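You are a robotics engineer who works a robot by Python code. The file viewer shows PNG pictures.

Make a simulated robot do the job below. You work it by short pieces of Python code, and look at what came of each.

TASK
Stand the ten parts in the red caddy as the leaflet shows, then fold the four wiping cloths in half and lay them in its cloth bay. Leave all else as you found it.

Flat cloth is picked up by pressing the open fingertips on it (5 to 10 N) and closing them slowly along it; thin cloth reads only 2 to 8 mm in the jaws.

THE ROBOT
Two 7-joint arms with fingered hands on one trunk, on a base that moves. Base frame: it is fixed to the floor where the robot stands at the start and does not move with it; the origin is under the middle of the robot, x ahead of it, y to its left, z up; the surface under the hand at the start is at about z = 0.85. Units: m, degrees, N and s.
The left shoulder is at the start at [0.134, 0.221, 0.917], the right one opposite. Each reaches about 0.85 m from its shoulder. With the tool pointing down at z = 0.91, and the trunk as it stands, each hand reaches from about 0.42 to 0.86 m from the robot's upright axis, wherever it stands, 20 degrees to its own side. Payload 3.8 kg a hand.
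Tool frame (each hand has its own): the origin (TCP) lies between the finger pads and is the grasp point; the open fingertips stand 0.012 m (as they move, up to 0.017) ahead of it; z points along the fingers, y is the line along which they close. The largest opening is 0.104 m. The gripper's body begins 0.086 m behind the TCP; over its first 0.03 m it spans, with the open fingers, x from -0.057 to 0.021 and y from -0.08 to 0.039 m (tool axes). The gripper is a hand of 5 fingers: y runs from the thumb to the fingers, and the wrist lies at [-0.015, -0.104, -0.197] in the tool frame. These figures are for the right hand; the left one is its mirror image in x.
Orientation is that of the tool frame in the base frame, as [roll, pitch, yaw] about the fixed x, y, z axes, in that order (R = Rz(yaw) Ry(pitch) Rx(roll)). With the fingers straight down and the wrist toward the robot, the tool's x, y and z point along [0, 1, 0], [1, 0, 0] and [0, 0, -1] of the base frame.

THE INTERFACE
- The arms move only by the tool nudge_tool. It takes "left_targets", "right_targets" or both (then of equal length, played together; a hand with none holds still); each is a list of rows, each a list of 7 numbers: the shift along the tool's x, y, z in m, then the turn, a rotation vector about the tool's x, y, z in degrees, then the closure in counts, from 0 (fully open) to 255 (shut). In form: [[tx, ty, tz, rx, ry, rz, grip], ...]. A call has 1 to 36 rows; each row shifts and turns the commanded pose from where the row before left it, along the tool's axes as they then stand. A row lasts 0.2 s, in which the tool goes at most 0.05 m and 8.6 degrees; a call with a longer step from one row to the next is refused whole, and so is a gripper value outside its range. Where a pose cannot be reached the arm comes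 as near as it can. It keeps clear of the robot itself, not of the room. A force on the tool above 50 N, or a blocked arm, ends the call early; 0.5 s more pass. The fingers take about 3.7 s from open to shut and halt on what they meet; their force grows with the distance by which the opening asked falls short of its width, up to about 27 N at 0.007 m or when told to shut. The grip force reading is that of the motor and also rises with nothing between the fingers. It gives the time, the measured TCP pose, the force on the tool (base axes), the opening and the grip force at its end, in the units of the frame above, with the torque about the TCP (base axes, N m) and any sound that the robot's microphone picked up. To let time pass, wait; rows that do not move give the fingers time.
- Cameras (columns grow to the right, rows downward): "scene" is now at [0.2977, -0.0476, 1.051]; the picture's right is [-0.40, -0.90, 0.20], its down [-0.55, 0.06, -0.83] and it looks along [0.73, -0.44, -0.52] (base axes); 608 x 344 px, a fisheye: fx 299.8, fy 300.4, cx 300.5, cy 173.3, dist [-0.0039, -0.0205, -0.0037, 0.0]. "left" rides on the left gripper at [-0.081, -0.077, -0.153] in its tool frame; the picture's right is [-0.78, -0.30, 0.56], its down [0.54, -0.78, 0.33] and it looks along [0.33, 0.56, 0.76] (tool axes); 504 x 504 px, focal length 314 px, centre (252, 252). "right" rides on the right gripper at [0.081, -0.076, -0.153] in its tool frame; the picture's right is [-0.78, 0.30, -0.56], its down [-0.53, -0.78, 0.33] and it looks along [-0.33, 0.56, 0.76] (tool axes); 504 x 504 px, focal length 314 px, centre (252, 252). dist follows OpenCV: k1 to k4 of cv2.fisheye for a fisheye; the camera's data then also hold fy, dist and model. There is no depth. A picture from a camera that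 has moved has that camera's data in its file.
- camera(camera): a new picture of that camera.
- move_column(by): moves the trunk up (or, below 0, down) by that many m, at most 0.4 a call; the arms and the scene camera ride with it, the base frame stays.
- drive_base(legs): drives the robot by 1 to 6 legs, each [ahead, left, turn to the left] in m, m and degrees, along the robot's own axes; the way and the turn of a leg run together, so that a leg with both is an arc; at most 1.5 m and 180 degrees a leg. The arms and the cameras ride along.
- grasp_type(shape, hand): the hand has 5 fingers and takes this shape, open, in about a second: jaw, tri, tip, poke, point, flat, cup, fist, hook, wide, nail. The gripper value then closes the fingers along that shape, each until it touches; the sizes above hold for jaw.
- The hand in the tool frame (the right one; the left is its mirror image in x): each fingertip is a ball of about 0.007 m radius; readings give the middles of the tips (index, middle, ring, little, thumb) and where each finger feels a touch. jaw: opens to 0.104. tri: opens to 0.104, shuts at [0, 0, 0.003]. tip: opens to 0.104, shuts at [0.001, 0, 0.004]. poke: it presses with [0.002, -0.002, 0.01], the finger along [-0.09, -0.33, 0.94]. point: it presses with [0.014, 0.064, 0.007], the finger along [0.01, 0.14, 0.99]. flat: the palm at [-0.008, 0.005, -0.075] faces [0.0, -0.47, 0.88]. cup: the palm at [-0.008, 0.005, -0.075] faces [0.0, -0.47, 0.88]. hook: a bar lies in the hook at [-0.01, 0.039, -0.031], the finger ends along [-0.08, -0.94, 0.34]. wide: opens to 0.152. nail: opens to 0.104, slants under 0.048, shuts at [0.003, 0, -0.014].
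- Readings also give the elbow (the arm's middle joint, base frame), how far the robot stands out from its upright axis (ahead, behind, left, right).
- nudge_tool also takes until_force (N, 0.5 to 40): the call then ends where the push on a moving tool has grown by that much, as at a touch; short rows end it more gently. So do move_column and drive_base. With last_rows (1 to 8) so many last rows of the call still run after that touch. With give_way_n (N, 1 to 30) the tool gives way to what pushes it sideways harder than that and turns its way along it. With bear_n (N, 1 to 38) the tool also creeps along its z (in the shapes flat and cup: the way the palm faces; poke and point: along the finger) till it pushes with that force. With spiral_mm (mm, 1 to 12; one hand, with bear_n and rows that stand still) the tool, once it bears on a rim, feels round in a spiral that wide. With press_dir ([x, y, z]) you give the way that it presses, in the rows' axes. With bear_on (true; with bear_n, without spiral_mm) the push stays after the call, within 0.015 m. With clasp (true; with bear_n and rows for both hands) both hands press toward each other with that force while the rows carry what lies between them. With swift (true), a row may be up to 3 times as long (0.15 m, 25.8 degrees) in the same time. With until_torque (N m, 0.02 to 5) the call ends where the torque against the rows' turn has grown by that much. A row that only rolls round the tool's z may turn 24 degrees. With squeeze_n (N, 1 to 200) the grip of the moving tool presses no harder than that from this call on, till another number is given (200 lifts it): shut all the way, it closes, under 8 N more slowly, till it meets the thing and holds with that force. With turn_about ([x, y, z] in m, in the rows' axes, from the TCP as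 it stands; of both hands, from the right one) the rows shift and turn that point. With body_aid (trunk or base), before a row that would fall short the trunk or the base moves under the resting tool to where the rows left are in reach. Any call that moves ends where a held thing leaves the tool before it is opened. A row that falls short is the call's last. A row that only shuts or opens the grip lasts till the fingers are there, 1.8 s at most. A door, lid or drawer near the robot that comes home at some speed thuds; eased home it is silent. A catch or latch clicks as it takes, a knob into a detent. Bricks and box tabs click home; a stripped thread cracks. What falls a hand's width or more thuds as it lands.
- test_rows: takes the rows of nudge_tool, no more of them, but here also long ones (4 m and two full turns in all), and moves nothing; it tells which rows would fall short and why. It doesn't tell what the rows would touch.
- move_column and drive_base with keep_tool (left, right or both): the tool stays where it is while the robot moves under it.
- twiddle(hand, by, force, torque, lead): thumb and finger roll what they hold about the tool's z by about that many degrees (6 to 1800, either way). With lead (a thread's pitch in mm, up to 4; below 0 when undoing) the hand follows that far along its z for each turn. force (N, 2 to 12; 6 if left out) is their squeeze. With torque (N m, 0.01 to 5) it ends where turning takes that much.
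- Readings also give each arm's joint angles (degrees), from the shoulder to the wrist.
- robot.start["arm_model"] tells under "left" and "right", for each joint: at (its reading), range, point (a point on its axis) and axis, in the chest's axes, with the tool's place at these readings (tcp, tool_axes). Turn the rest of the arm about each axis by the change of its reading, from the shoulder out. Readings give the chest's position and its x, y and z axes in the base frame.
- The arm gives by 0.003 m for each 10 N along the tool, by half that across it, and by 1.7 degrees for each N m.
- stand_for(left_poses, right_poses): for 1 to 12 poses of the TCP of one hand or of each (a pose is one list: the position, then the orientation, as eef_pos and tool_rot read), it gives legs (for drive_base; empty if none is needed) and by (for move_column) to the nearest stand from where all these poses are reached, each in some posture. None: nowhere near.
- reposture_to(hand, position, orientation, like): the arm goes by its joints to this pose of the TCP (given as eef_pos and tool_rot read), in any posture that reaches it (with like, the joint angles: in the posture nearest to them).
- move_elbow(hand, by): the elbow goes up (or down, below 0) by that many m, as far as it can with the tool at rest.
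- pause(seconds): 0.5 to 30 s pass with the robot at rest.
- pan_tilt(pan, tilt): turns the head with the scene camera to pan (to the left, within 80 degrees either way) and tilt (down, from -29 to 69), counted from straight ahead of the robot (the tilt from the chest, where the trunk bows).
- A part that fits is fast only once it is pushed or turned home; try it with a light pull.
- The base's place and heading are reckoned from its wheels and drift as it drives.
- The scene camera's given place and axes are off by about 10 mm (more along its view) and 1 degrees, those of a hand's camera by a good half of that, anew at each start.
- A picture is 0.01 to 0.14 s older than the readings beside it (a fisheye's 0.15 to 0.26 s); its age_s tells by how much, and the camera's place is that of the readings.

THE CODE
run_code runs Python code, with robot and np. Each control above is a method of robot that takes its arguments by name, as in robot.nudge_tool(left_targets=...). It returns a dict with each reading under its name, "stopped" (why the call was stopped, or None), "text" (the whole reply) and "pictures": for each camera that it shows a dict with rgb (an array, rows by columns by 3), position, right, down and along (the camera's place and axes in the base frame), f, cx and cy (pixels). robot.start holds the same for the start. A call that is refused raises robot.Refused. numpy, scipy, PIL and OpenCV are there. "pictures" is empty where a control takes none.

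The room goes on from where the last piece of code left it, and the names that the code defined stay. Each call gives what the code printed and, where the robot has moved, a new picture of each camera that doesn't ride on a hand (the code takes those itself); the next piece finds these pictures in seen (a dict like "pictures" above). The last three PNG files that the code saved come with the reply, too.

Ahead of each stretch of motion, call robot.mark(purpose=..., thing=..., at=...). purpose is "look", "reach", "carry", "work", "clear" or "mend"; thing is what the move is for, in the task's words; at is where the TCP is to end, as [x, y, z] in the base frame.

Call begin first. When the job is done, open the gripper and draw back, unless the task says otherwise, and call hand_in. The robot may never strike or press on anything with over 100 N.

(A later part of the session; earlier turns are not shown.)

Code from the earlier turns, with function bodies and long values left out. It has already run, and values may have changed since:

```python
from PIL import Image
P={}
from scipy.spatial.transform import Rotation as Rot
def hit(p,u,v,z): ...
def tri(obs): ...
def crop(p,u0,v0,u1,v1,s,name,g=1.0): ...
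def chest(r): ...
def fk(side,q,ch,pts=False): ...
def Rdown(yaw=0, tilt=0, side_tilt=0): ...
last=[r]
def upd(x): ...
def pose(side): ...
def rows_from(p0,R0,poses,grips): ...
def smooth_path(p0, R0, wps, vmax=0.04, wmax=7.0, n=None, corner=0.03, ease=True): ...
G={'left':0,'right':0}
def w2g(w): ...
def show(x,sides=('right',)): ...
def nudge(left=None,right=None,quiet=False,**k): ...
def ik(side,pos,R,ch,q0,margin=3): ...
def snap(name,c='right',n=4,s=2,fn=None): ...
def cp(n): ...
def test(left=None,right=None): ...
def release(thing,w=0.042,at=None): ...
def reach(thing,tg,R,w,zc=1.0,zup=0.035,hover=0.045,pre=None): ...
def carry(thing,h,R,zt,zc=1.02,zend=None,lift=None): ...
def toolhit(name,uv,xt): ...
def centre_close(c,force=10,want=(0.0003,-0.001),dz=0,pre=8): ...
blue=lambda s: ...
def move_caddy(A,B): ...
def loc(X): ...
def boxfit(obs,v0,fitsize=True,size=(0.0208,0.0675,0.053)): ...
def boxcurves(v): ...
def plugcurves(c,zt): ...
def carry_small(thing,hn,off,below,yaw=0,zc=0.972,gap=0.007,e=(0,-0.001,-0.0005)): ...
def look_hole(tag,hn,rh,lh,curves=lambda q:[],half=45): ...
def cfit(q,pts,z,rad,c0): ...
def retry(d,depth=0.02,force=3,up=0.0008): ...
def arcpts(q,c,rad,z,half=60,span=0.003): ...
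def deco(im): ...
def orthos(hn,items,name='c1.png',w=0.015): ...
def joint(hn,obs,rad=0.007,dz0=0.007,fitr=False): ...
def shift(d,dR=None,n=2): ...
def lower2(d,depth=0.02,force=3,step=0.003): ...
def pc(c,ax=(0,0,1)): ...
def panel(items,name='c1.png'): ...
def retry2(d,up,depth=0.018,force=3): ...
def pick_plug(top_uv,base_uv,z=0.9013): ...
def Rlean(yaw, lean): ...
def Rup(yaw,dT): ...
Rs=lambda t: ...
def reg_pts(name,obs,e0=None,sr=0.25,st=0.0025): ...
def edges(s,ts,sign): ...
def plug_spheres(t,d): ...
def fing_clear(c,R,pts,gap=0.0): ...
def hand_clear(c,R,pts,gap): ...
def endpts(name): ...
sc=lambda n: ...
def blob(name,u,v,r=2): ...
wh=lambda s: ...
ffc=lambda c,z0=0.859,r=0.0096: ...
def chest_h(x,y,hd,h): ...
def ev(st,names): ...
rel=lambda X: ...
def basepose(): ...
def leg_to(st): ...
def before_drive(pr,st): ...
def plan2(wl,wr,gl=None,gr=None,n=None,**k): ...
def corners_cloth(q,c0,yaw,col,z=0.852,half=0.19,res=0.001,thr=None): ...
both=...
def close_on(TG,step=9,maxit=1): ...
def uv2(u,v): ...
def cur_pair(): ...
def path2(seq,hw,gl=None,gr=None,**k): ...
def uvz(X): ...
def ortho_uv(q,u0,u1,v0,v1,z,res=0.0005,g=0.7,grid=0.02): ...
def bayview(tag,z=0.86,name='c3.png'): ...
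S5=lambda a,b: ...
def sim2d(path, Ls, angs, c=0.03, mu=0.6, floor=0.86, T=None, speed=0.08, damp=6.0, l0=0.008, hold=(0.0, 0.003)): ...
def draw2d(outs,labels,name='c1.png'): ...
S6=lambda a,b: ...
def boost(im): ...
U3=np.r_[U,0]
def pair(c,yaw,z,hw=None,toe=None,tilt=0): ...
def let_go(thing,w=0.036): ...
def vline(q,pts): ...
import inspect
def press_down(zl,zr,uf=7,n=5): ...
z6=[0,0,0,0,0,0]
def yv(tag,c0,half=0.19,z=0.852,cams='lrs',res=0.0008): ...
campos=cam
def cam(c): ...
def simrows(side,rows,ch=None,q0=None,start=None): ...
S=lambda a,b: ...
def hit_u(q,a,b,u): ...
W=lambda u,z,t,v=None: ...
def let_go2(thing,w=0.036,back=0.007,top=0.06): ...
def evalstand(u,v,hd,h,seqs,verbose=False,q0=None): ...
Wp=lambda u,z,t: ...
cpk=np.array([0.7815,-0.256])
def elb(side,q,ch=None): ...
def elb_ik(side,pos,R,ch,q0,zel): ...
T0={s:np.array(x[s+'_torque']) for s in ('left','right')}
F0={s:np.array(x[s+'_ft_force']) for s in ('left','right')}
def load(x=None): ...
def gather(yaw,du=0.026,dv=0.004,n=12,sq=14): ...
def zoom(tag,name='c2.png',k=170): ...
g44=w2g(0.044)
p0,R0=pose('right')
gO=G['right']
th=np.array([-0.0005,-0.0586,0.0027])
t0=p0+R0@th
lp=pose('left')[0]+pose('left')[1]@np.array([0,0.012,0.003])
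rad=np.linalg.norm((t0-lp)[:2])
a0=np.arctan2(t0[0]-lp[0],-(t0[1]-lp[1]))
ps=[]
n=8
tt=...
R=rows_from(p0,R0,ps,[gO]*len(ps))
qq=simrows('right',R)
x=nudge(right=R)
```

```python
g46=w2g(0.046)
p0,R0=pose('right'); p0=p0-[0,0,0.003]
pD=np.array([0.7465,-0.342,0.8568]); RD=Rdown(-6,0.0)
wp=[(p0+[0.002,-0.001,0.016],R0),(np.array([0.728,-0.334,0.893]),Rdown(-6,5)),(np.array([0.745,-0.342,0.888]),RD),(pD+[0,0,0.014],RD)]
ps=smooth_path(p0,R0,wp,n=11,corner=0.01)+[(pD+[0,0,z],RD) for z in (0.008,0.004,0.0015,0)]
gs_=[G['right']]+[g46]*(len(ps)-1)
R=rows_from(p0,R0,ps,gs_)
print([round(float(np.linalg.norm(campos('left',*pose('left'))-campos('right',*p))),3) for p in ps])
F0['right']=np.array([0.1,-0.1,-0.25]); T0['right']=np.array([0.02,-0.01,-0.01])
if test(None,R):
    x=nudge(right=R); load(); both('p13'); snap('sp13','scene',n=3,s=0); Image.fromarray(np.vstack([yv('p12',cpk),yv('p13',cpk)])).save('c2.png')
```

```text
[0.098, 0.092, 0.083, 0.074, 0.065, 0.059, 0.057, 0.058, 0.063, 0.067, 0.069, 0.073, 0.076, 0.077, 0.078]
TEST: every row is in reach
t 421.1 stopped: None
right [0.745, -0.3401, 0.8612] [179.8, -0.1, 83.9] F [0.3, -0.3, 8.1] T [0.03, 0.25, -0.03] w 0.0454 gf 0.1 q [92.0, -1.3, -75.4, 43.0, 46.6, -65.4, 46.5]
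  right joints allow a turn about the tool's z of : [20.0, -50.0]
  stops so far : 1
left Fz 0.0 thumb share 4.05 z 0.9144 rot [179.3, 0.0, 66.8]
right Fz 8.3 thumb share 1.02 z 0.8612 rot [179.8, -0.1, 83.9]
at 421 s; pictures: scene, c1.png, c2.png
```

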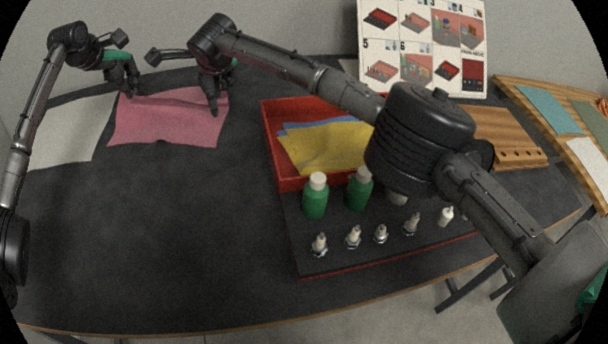

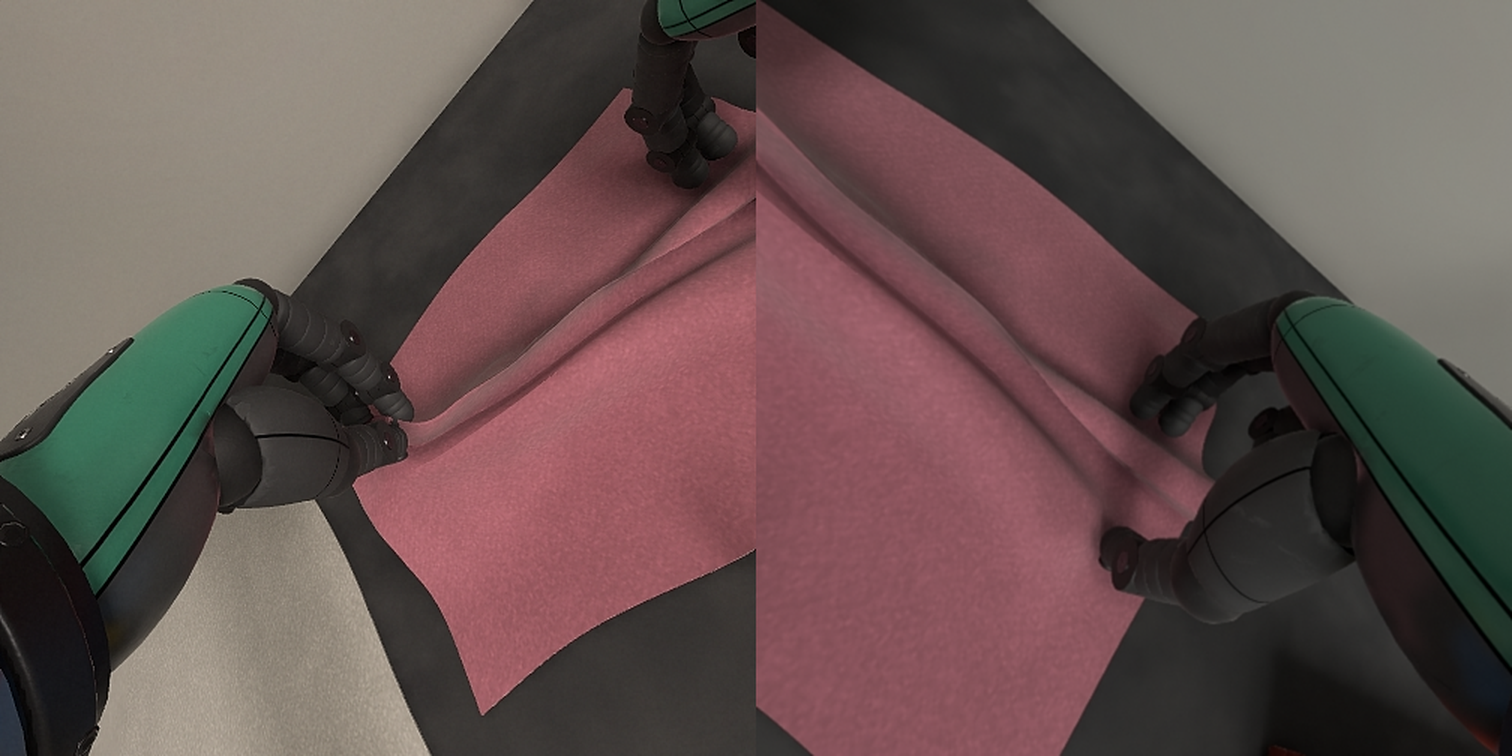

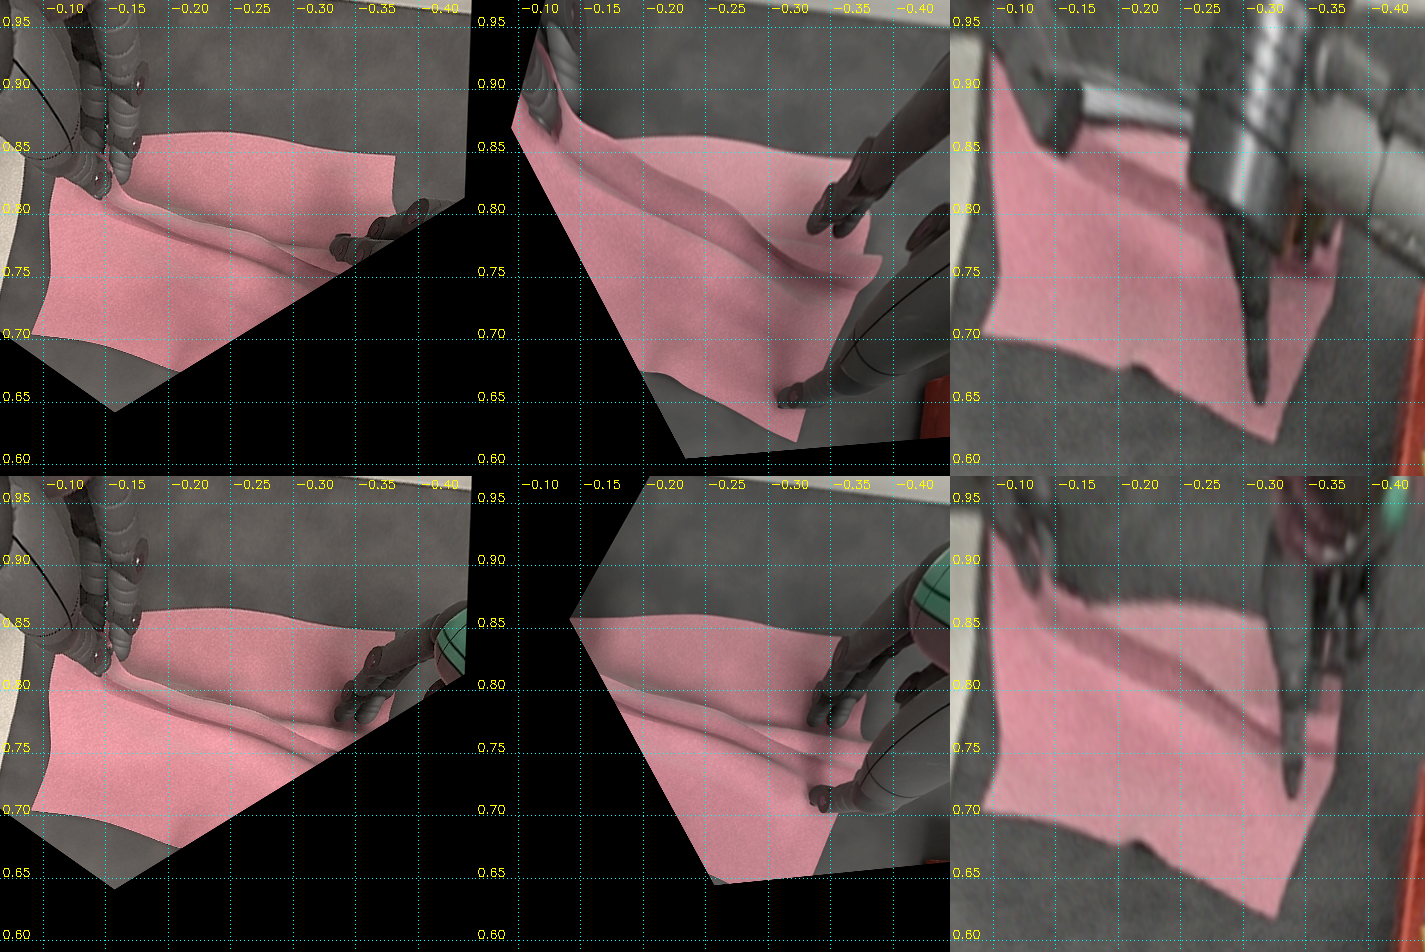

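```python
x=nudge(right=[[0,0,-0.001,-0.2,0,0,g46]]+[z6+[255]]*3,squeeze_n=14)
for s in ('left','right'): print(x[s+'_fingertips'],x[s+'_gripper_force'])
both('p14'); snap('sp14','scene',n=3,s=0); Image.fromarray(np.vstack([yv('p13',cpk),yv('p14',cpk)])).save('c2.png')
```

```text
t 424.3 stopped: None
right [0.7453, -0.34, 0.8611] [179.6, -0.1, 83.9] F [0.4, -0.8, 5.1] T [-0.03, 0.04, -0.01] w 0.0014 gf 14.0 q [92.0, -1.1, -75.5, 43.5, 46.3, -65.5, 46.8]
  left_mean force : [-0.35, -0.17, -0.23]
  right_mean force : [-0.29, 0.12, 3.79]
  right joints allow a turn about the tool's z of : [20.0, -50.0]
  stops so far : 1
[[-0.008, 0.0181, 0.0043], [0.0097, 0.0171, 0.0026], [0.0249, -0.0047, -0.0652], [0.0376, -0.0056, -0.07], [-0.0018, 0.0058, 0.0013]] 13.8
[[0.0082, 0.0006, 0.0032], [-0.0071, -0.0011, 0.0025], [-0.025, -0.0057, -0.064], [-0.036, -0.0055, -0.0694], [0.0007, -0.0141, 0.0021]] 14.0
at 425 s; pictures: scene, c1.png, c2.png
```

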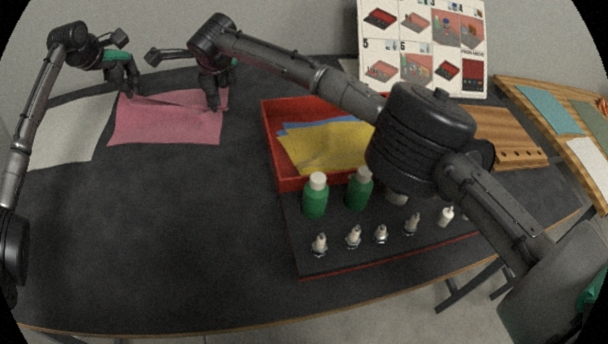

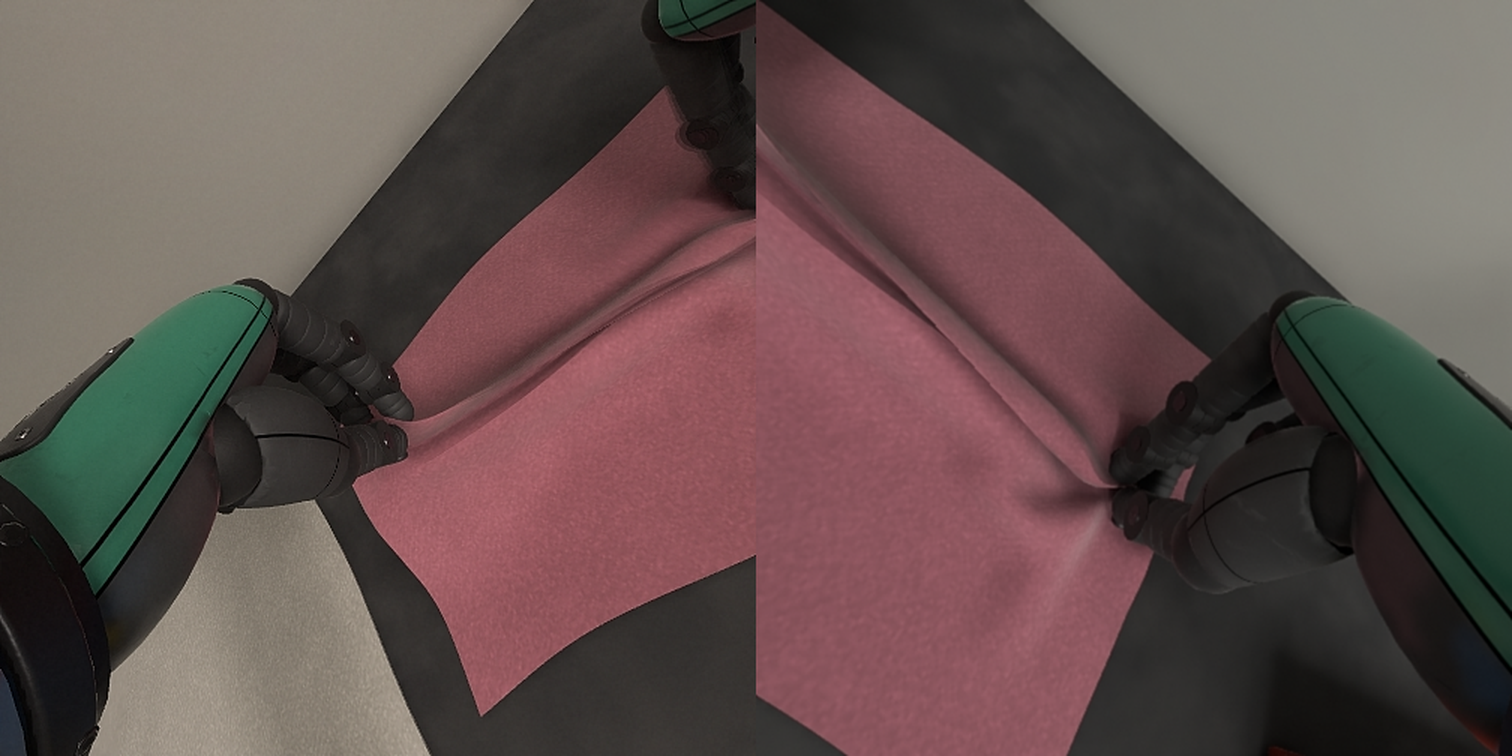

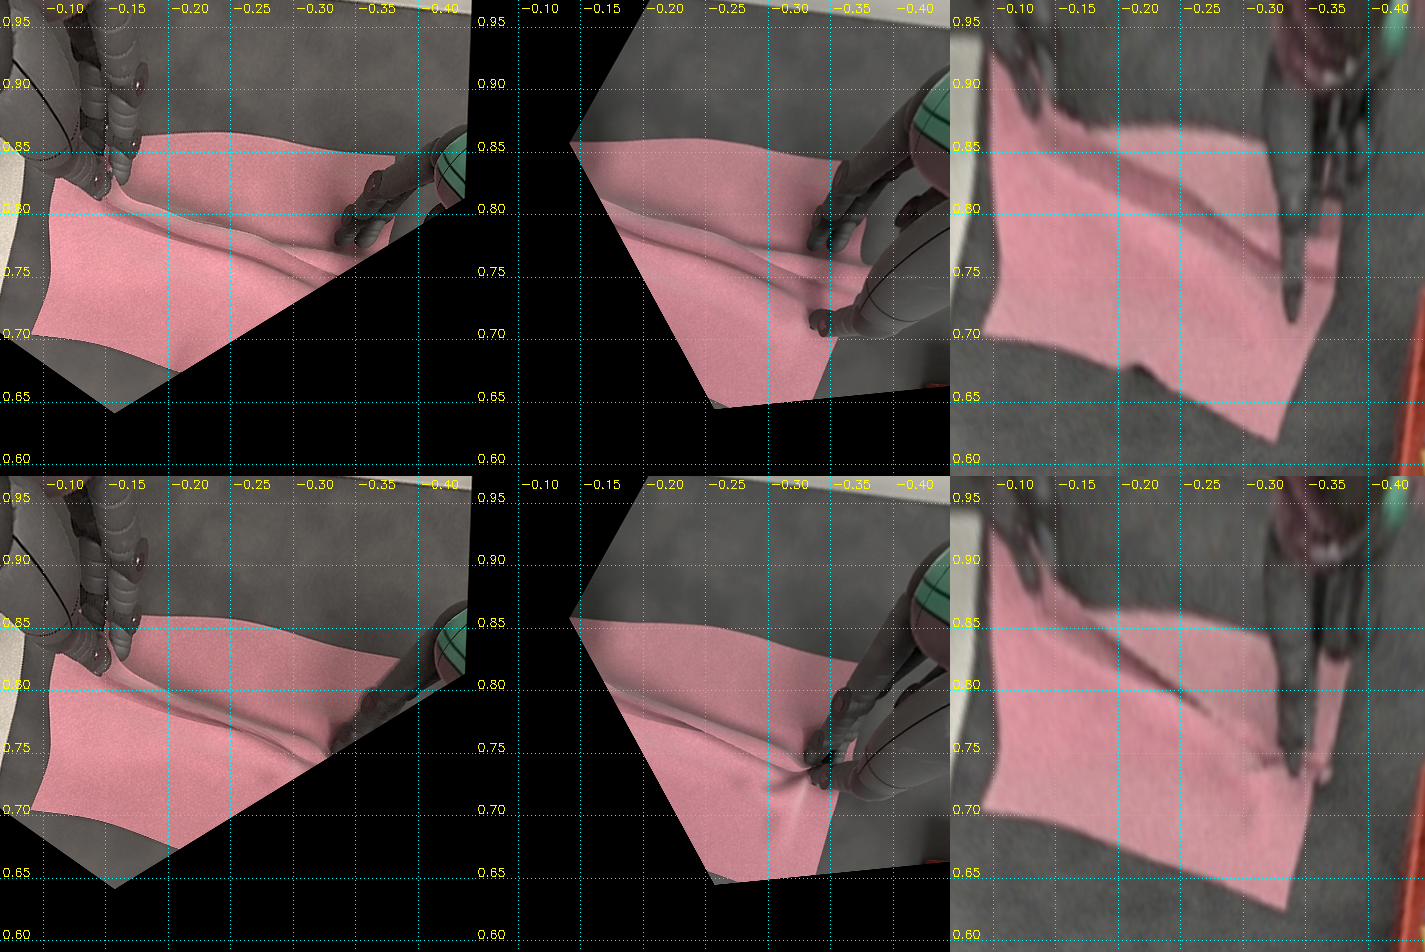

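```python
OFF={'left':0.012,'right':-0.007}
def pairp(c,yaw,z,tilt=0,hw=0.097,toe=12):
    pr=pair(c,yaw,z,hw=hw,toe=toe,tilt=tilt)
    return {s:(p-R_[:,1]*OFF[s],R_) for s,(p,R_) in pr.items()}
def pathp(seq,hw=0.097,toe=12,**k):
    prs=[pairp(cc,yy,z,t,hw,toe) for cc,yy,z,t in seq]
    return plan2([p['left'] for p in prs],[p['right'] for p in prs],**k)
def pinchpts(): return {s:pose(s)[0]+pose(s)[1][:,1]*OFF[s] for s in OFF}
pp=pinchpts(); print(pp,np.linalg.norm(pp['left']-pp['right']))
cm=(pp['left']+pp['right'])[:2]/2; print(uvz(np.r_[cm,0]))
e=pairp(cm-U3[:2]*0.008,-11,0.93,14)
pl,Rl=pose('left'); prr,Rr=pose('right'); prr=prr-[0,0,0.003]
sl=lambda Ra,Rb,t: Ra@Rot.from_rotvec(Rot.from_matrix(Ra.T@Rb).as_rotvec()*t).as_matrix()
fs=np.array([0.04,0.11,0.2,0.32,0.45,0.58,0.71,0.82,0.91,0.97,1.0])
wl=[(pl+(e['left'][0]-pl)*max(0,(f-0.2)/0.8),sl(Rl,e['left'][1],max(0,(f-0.2)/0.8))) for f in fs]
wr=[(prr+(e['right'][0]-prr)*np.array([max(0,(f-0.1)/0.9)]*2+[f]),sl(Rr,e['right'][1],max(0,(f-0.1)/0.9))) for f in fs]
print([round(float(np.linalg.norm(campos('left',*a)-campos('right',*b))),3) for a,b in zip(wl,wr)])
print([round(float(np.linalg.norm(a[0]+a[1][:,1]*0.012-b[0]+b[1][:,1]*0.007)),3) for a,b in zip(wl,wr)])
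L=rows_from(pl,Rl,wl,[255]*len(wl)); R=rows_from(prr,Rr,wr,[255]*len(wr))
for s,rw in (('left',L),('right',R)):
    qq=simrows(s,rw); print(s,qq[-1].round(0),[elb(s,q[:7]).round(3) for q in qq[[4,-1]]])
    b=basepose(); q,er,a=ik(s,e[s][0]+[0,0,0.11],e[s][1],chest_h(b[0],b[1],b[2],0.25),qq[-1][:7]); print('  up',q.round(0),round(er*1000,1))
ok=test(L,R)
```

```text
{'left': array([ 0.7872, -0.1601,  0.9145]), 'right': array([ 0.7383, -0.3393,  0.8611])} 0.19322777718534775
[ 0.7889 -0.148   0.    ]
[0.075, 0.071, 0.069, 0.068, 0.069, 0.071, 0.074, 0.078, 0.081, 0.083, 0.085]
[0.193, 0.192, 0.191, 0.191, 0.191, 0.191, 0.192, 0.192, 0.193, 0.194, 0.194]
left [ 63.  31. -26.  81.  42. -68.   4.   0.   0.] [array([0.376, 0.061, 0.982]), array([0.348, 0.085, 0.954])]
  up [ 61.  27. -28.  70.  43. -64.  -0.] 0.0
right [ 94.  12. -76.  67.  40. -63.  52.   0.   0.] [array([ 0.421, -0.49 ,  1.055]), array([ 0.42 , -0.525,  1.059])]
  up [ 88.   6. -77.  54.  42. -57.  47.] 0.0
TEST: every row is in reach
at 425 s; pictures: scene
```

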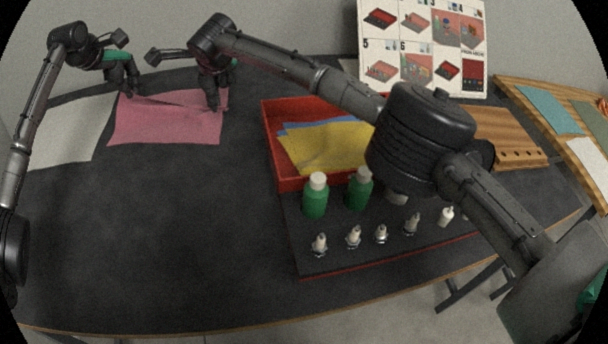

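```python
robot.mark(purpose='work',thing='pink wiping cloth',at=(e['right'][0]+[0,0,0.11]).tolist())
x=nudge(L,R)
if x['stopped'] is None and min(x['left_gripper_force'],x['right_gripper_force'])>5:
    x=upd(robot.move_column(by=0.11)); show(x,('left','right')); print(x['chest position'])
for s in ('left','right'): print(x[s+'_fingertips'],x[s+'_gripper_force'],uvz(np.array(x[s+'_elbow'])).round(3))
both('p15'); snap('sp15','scene',n=4,s=2,fn='c2.png'); crop(P['sp15'],110,80,280,220,7,'c3.png',g=0.8)
```

```text
t 427.7 stopped: None
left [0.7629, -0.1484, 0.9269] [165.9, -0.1, 67.2] F [0.0, -0.7, -0.7] T [-0.05, -0.02, -0.04] w 0.0031 gf 14.0 q [63.7, 31.6, -26.9, 81.6, 42.8, -67.2, 4.7]
right [0.7433, -0.3438, 0.9315] [166.1, 0.1, 91.0] F [0.5, 0.9, -0.8] T [-0.01, -0.03, -0.04] w 0.0 gf 14.0 q [94.2, 11.8, -77.0, 67.1, 40.1, -62.8, 52.5]
  left joints allow a turn about the tool's z of : [70.0, -120.0]
  right joints allow a turn about the tool's z of : [60.0, -70.0]
  stops so far : 1
t 429.7 stopped: None
left [0.7629, -0.1488, 1.0349] [165.7, 0.0, 67.2] F [0.2, -0.3, -0.6] T [-0.07, -0.01, -0.05] w 0.0031 gf 14.0 q [59.3, 23.2, -22.2, 69.4, 38.3, -65.0, -3.3]
right [0.7433, -0.3435, 1.0393] [166.2, -0.2, 90.9] F [0.1, 0.6, -0.1] T [-0.02, -0.01, -0.03] w 0.0 gf 13.4 q [73.3, -2.2, -45.6, 52.4, 18.1, -63.4, 32.1]
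  stops so far : 1
[0.0191, -0.2791, 1.2149]
[[-0.0089, 0.0187, 0.004], [0.0097, 0.0171, 0.0026], [0.0249, -0.0047, -0.0652], [0.0376, -0.0056, -0.07], [-0.0018, 0.0058, 0.0013]] 14.0 [0.333 0.052 1.078]
[[0.008, -0.001, 0.0034], [-0.0077, -0.0021, 0.0025], [-0.0251, -0.0037, -0.0654], [-0.0369, -0.0049, -0.071], [0.0005, -0.0148, 0.003]] 13.4 [ 0.374 -0.463  1.127]
at 432 s; pictures: scene, c1.png, c2.png, c3.png
```

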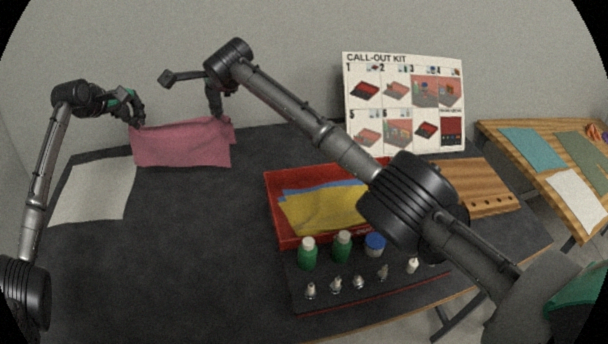

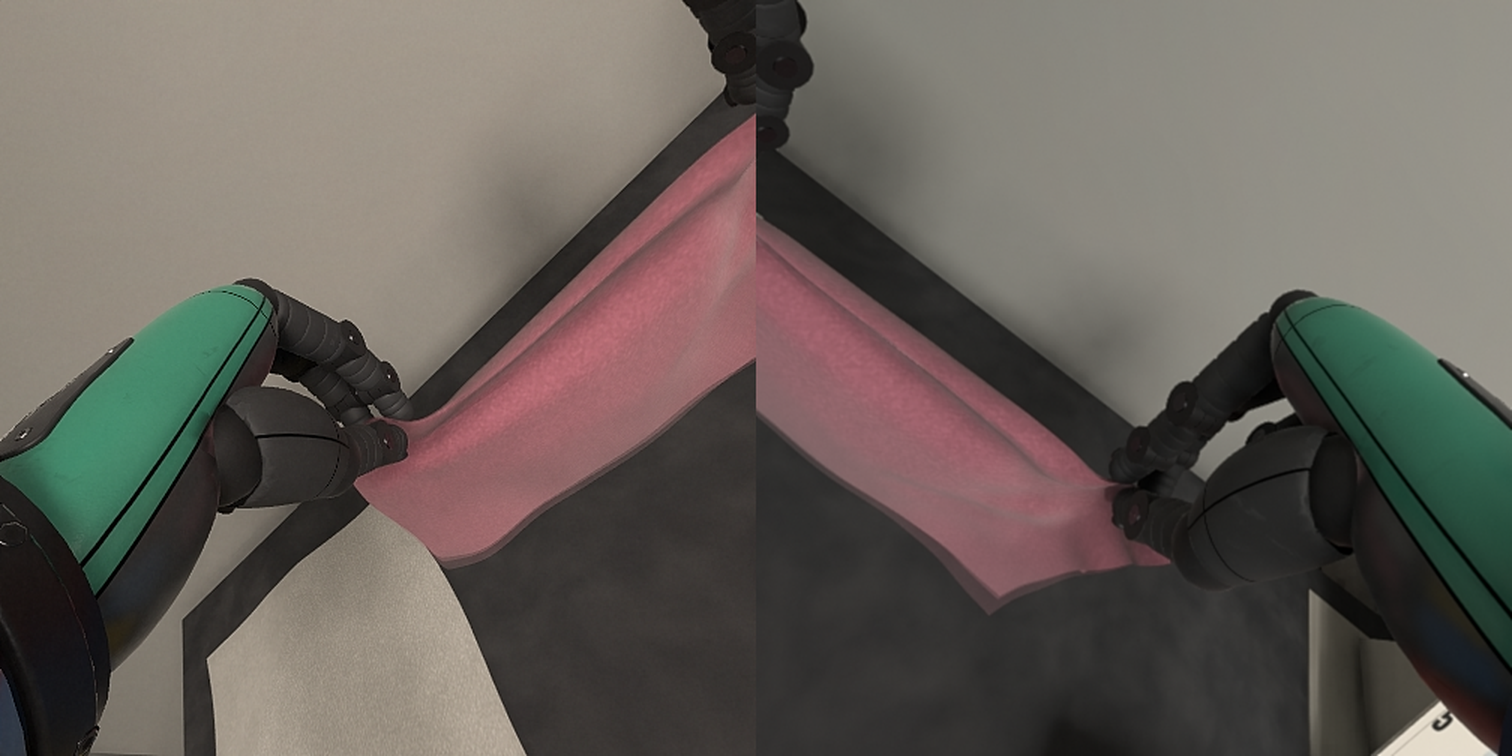

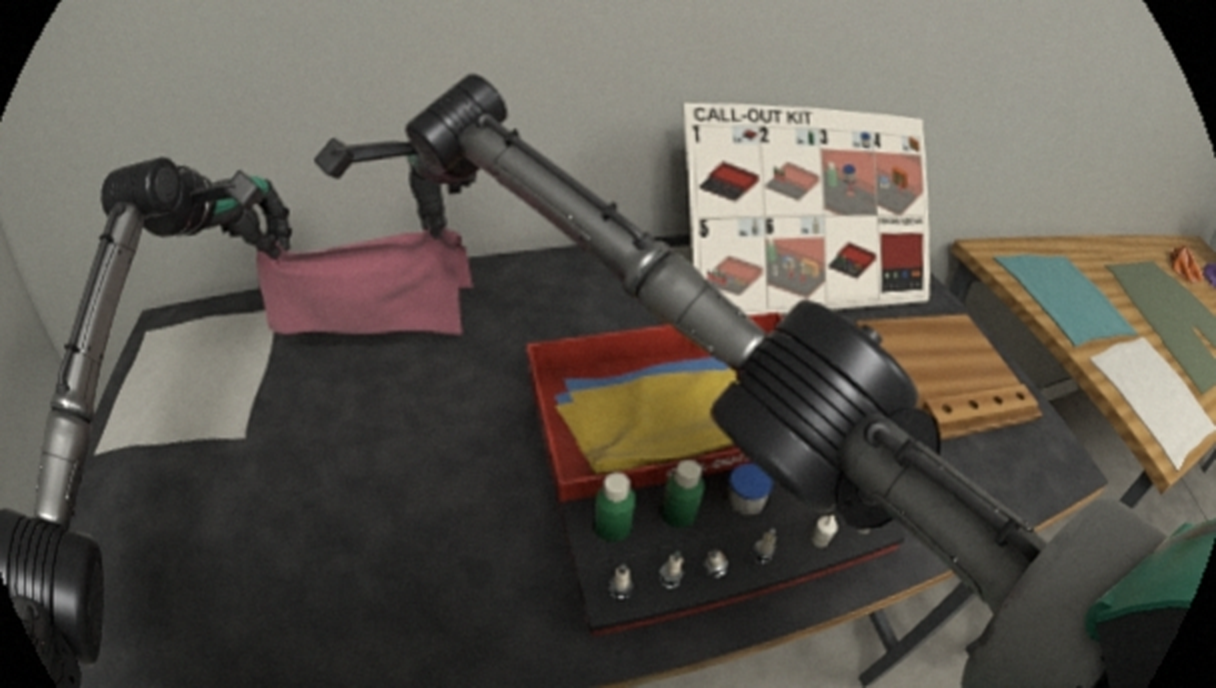

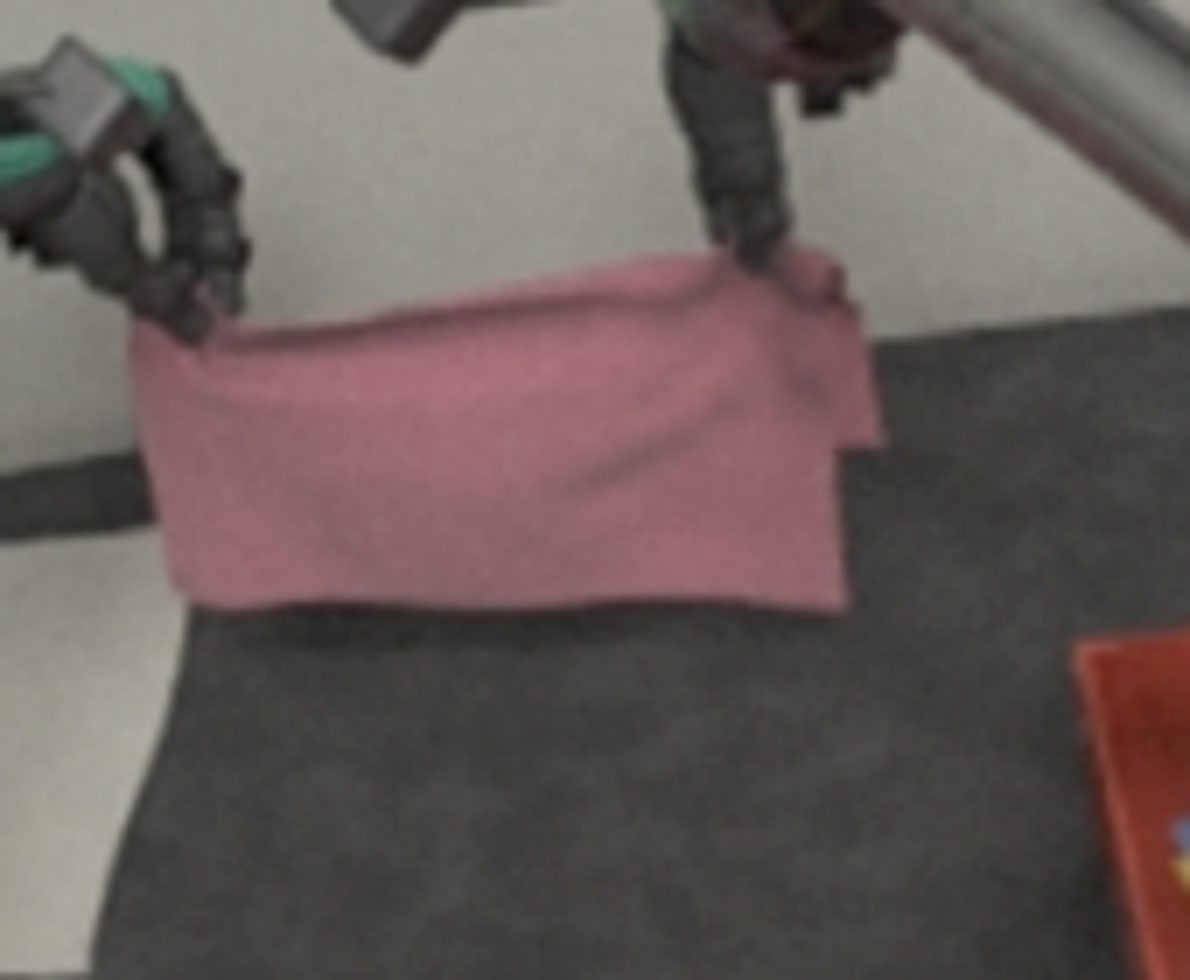

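```python
both('p15'); snap('sp15','scene',n=6,s=0); crop(P['sp15'],110,80,280,220,7,'c3.png',g=0.8)
ql,qr,qs=cp('lp15'),cp('rp15'),cp('sp15')
S=lambda a,b:(qs,110+a/7-0.5,80+b/7-0.5)
pp=pinchpts(); print({s:uvz(p).round(3) for s,p in pp.items()})
X,er=tri([(qr,(997-756)/1.5,598/1.5),S(847,608)]); print('FR',uvz(X).round(3),er,np.linalg.norm(X-pp['right']))
for u in (0.76,0.78,0.80,0.82):
    X=hit_u(*S(885,443),u); print('BR',uvz(X).round(3),np.linalg.norm(X-pp['right']).round(3))
for u in (0.76,0.78,0.80):
    print([uvz(hit_u(*S(a,b),u)).round(3) for a,b in ((185,595),(350,598),(500,610),(680,598))])
print([uvz(hit(ql,a/1.5,b/1.5,0.915)).round(3) for a,b in ((445,560),(520,515),(640,440),(750,357))])
```

```text
{'left': array([ 0.787, -0.051,  1.038]), 'right': array([ 0.775, -0.244,  1.038])}
FR [ 0.774 -0.258  0.888] [array([1.1, 0. ]), array([-0.3,  0.2])] 0.15024474983843242
BR [ 0.76  -0.28   0.967] 0.081
BR [ 0.78  -0.28   0.953] 0.092
BR [ 0.8   -0.279  0.939] 0.107
BR [ 0.82  -0.279  0.926] 0.125
[array([ 0.76 , -0.026,  0.945]), array([ 0.76 , -0.086,  0.933]), array([ 0.76 , -0.138,  0.919]), array([ 0.76 , -0.202,  0.914])]
[array([ 0.78 , -0.017,  0.93 ]), array([ 0.78 , -0.079,  0.918]), array([ 0.78 , -0.132,  0.904]), array([ 0.78 , -0.199,  0.898])]
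[array([ 0.8  , -0.008,  0.916]), array([ 0.8  , -0.072,  0.904]), array([ 0.8  , -0.127,  0.888]), array([ 0.8  , -0.196,  0.883])]
[array([ 0.802, -0.003,  0.915]), array([ 0.792, -0.057,  0.915]), array([ 0.779, -0.133,  0.915]), array([ 0.774, -0.2  ,  0.915])]
at 432 s; pictures: c1.png, c3.png
```

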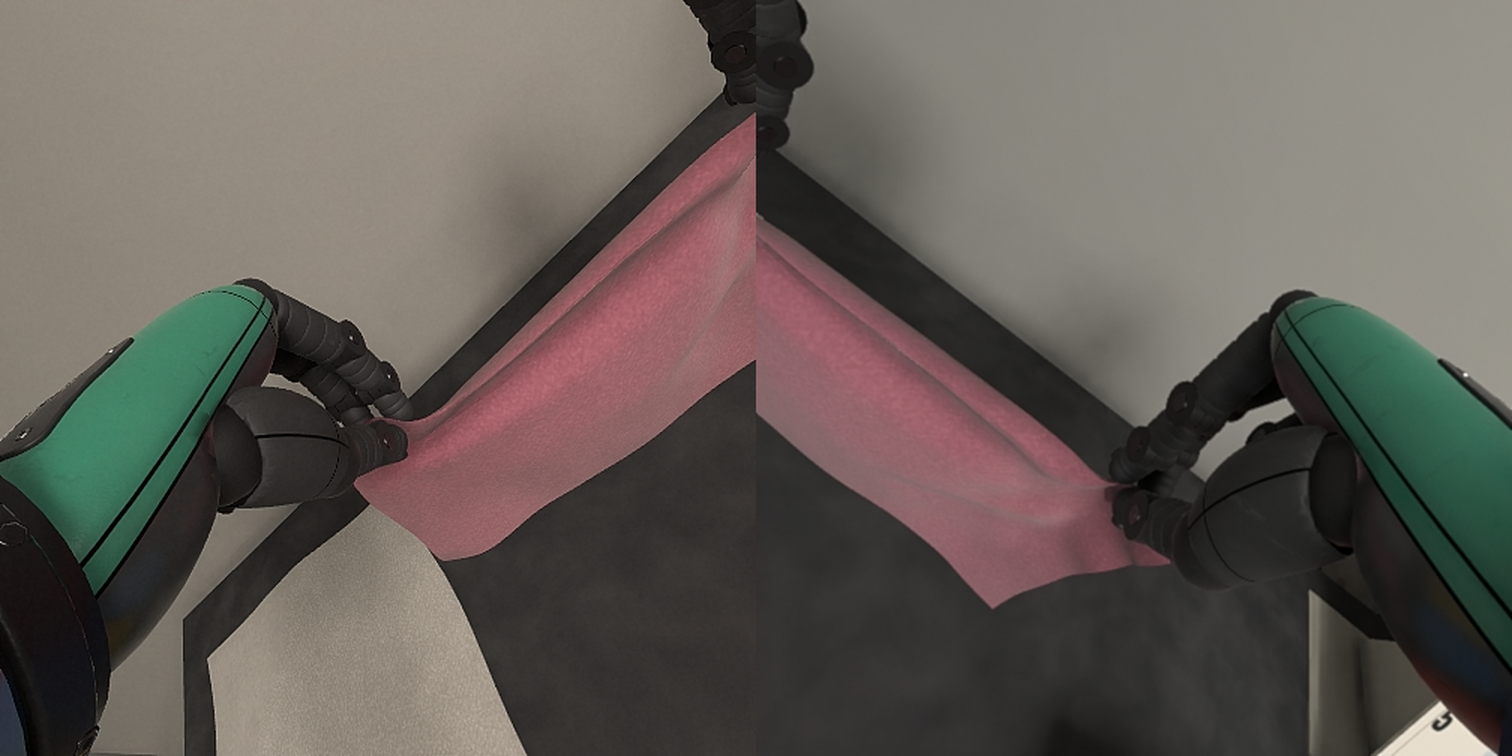

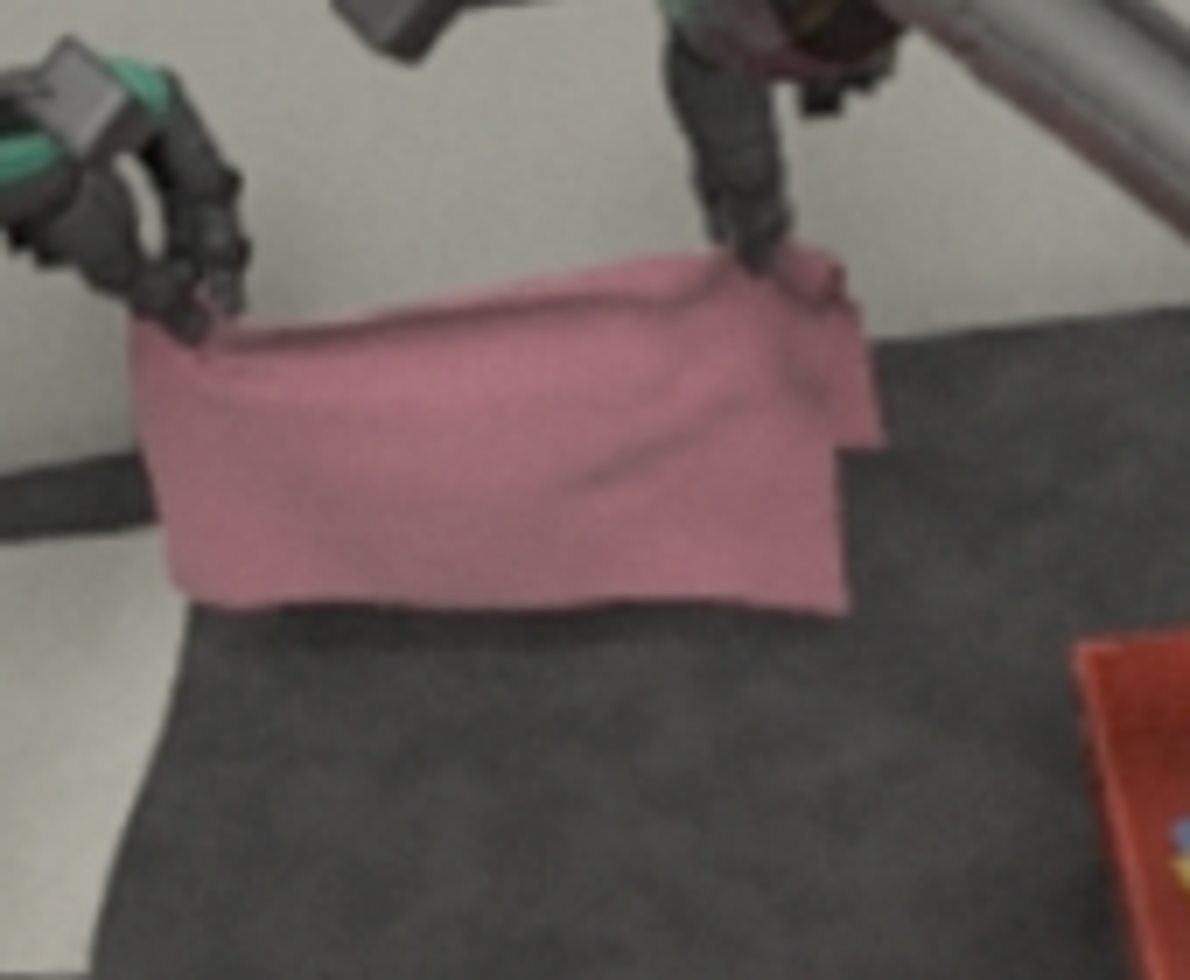

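```python
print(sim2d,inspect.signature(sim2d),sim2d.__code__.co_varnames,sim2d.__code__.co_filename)
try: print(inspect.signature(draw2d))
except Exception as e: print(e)
import importlib.util as iu
print({m:iu.find_spec(m) is not None for m in ('numba','matplotlib','mujoco','torch','jax')})
import time
```

```text
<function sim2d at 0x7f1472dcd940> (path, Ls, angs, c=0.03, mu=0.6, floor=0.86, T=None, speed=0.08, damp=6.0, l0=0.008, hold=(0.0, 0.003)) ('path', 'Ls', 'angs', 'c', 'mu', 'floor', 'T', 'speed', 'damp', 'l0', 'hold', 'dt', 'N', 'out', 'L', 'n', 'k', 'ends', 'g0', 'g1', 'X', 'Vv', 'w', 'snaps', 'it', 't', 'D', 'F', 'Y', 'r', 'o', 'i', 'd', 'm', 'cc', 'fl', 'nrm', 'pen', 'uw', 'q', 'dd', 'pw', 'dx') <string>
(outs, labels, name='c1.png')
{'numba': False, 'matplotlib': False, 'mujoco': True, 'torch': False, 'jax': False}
at 432 s; pictures: none, as the robot has not moved
```

```python
VC=-0.506
def poses2(ul,zl,ur,zr,tilt,vc=None,d=0.194,toe=12):
    vc=VC if vc is None else vc
    hv=np.sqrt(max(d*d-(ul-ur)**2-(zl-zr)**2,0.15**2))/2; out={}
    for s,u,z,sg in (('left',ul,zl,1),('right',ur,zr,-1)):
        R_=Rdown(-7.5-sg*toe,tilt); out[s]=(np.r_[uv2(u,vc+sg*hv),z]-R_[:,1]*OFF[s],R_)
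    return out
def go2(prs,**k): return plan2([p['left'] for p in prs],[p['right'] for p in prs],**k)
carry=[poses2(0.755,1.058,0.75,1.068,20,vc=-0.28),poses2(0.692,1.052,0.692,1.068,24)]
L,R=go2(carry,vmax=0.03); print(len(L))
lay=[poses2(0.692,0.997,0.692,1.02,22),poses2(0.66,0.978,0.66,0.995,20),poses2(0.695,0.976,0.695,0.972,22),poses2(0.65,0.935,0.65,0.93,15),poses2(0.59,0.893,0.59,0.893,4),poses2(0.583,0.965,0.583,0.965,4)]
for s,rw in (('left',L),('right',R)):
    qq=simrows(s,rw); q=qq[-1][:7]; print(s,qq[-1].round(0),min(elb(s,a[:7])[2] for a in qq).round(3))
    for pr in lay:
        q,er,a=ik(s,*pr[s],chest(last[0]),q); print('  ',q.round(0),round(er*1000,1),elb(s,q).round(3))
ok=test(L,R)
L2,R2=go2(carry+lay,n=36); test(L2,R2)
```

```text
18
left [ 56.  -9. -46.  79.  -6. -71.  40.   0.   0.] 1.04
   [ 52.  -8. -47.  76.  -7. -67.  42.] 0.0 [ 0.319 -0.116  1.033]
   [ 48.  -7. -49.  82.  -8. -71.  43.] 0.0 [ 0.305 -0.108  1.015]
   [ 51.  -8. -48.  74.  -8. -64.  43.] 0.0 [ 0.315 -0.114  1.028]
   [ 46.  -7. -50.  79.  -6. -70.  43.] 0.0 [ 0.298 -0.11   1.008]
   [ 41.  -7. -51.  83.  -3. -80.  42.] 0.0 [ 0.28  -0.111  0.992]
   [ 45.  -9. -48.  89.  -0. -90.  39.] 0.0 [ 0.296 -0.121  1.009]
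right [ 42.  52. -19.  95.  54. -55.   6.   0.   0.] 1.072
   [ 39.  51. -20.  94.  53. -51.   5.] 0.0 [ 0.226 -0.715  1.069]
   [ 31.  55. -17. 100.  53. -50.   9.] 0.0 [ 0.198 -0.729  1.068]
   [ 35.  49. -21.  91.  52. -45.   3.] 0.0 [ 0.22  -0.709  1.055]
   [ 28.  53. -21.  96.  51. -48.   7.] 0.0 [ 0.193 -0.723  1.055]
   [ 22.  58. -21. 102.  53. -55.  12.] 0.0 [ 0.17  -0.738  1.066]
   [ 26.  63. -17. 108.  58. -63.  14.] 0.0 [ 0.174 -0.75   1.09 ]
TEST: every row is in reach
TEST: every row is in reach
at 432 s; pictures: scene
```

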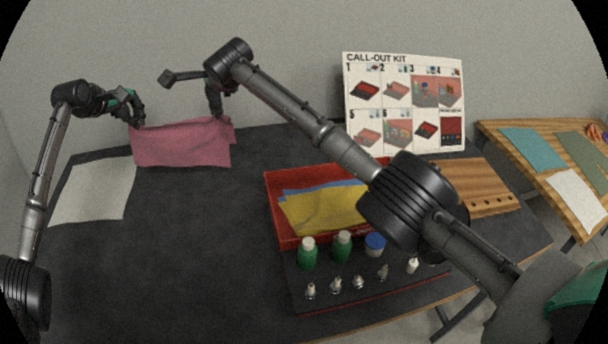

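```python
robot.mark(purpose='carry',thing='pink wiping cloth',at=lay[-2]['right'][0].tolist())
x=nudge(L,R)
for s in ('left','right'): print(x[s+'_gripper_force'],uvz(np.array(x[s+'_elbow'])).round(3))
both('p16'); snap('sp16','scene',n=6,s=2,fn='c2.png'); crop(P['sp16'],255,90,425,230,7,'c3.png',g=0.8)
print({s:uvz(p).round(3) for s,p in pinchpts().items()})
```

```text
t 436.5 stopped: None
left [0.6217, -0.4925, 1.0485] [156.4, -0.2, 70.5] F [0.3, -1.0, -0.2] T [0.0, 0.02, -0.01] w 0.0031 gf 14.4 q [64.7, -1.9, -57.4, 78.7, 5.0, -71.7, 50.0]
right [0.613, -0.6884, 1.0736] [155.9, 0.0, 94.5] F [0.4, 0.9, -0.5] T [-0.03, -0.02, -0.04] w 0.0 gf 14.2 q [42.7, 52.0, -18.5, 95.4, 54.5, -54.9, 6.1]
  left joints allow a turn about the tool's z of : [100.0, -60.0]
  right joints allow a turn about the tool's z of : [110.0, -100.0]
  stops so far : 1
14.4 [ 0.354 -0.088  1.082]
14.2 [ 0.233 -0.72   1.082]
{'left': array([ 0.691, -0.409,  1.053]), 'right': array([ 0.691, -0.604,  1.071])}
at 437 s; pictures: scene, c1.png, c2.png, c3.png
```

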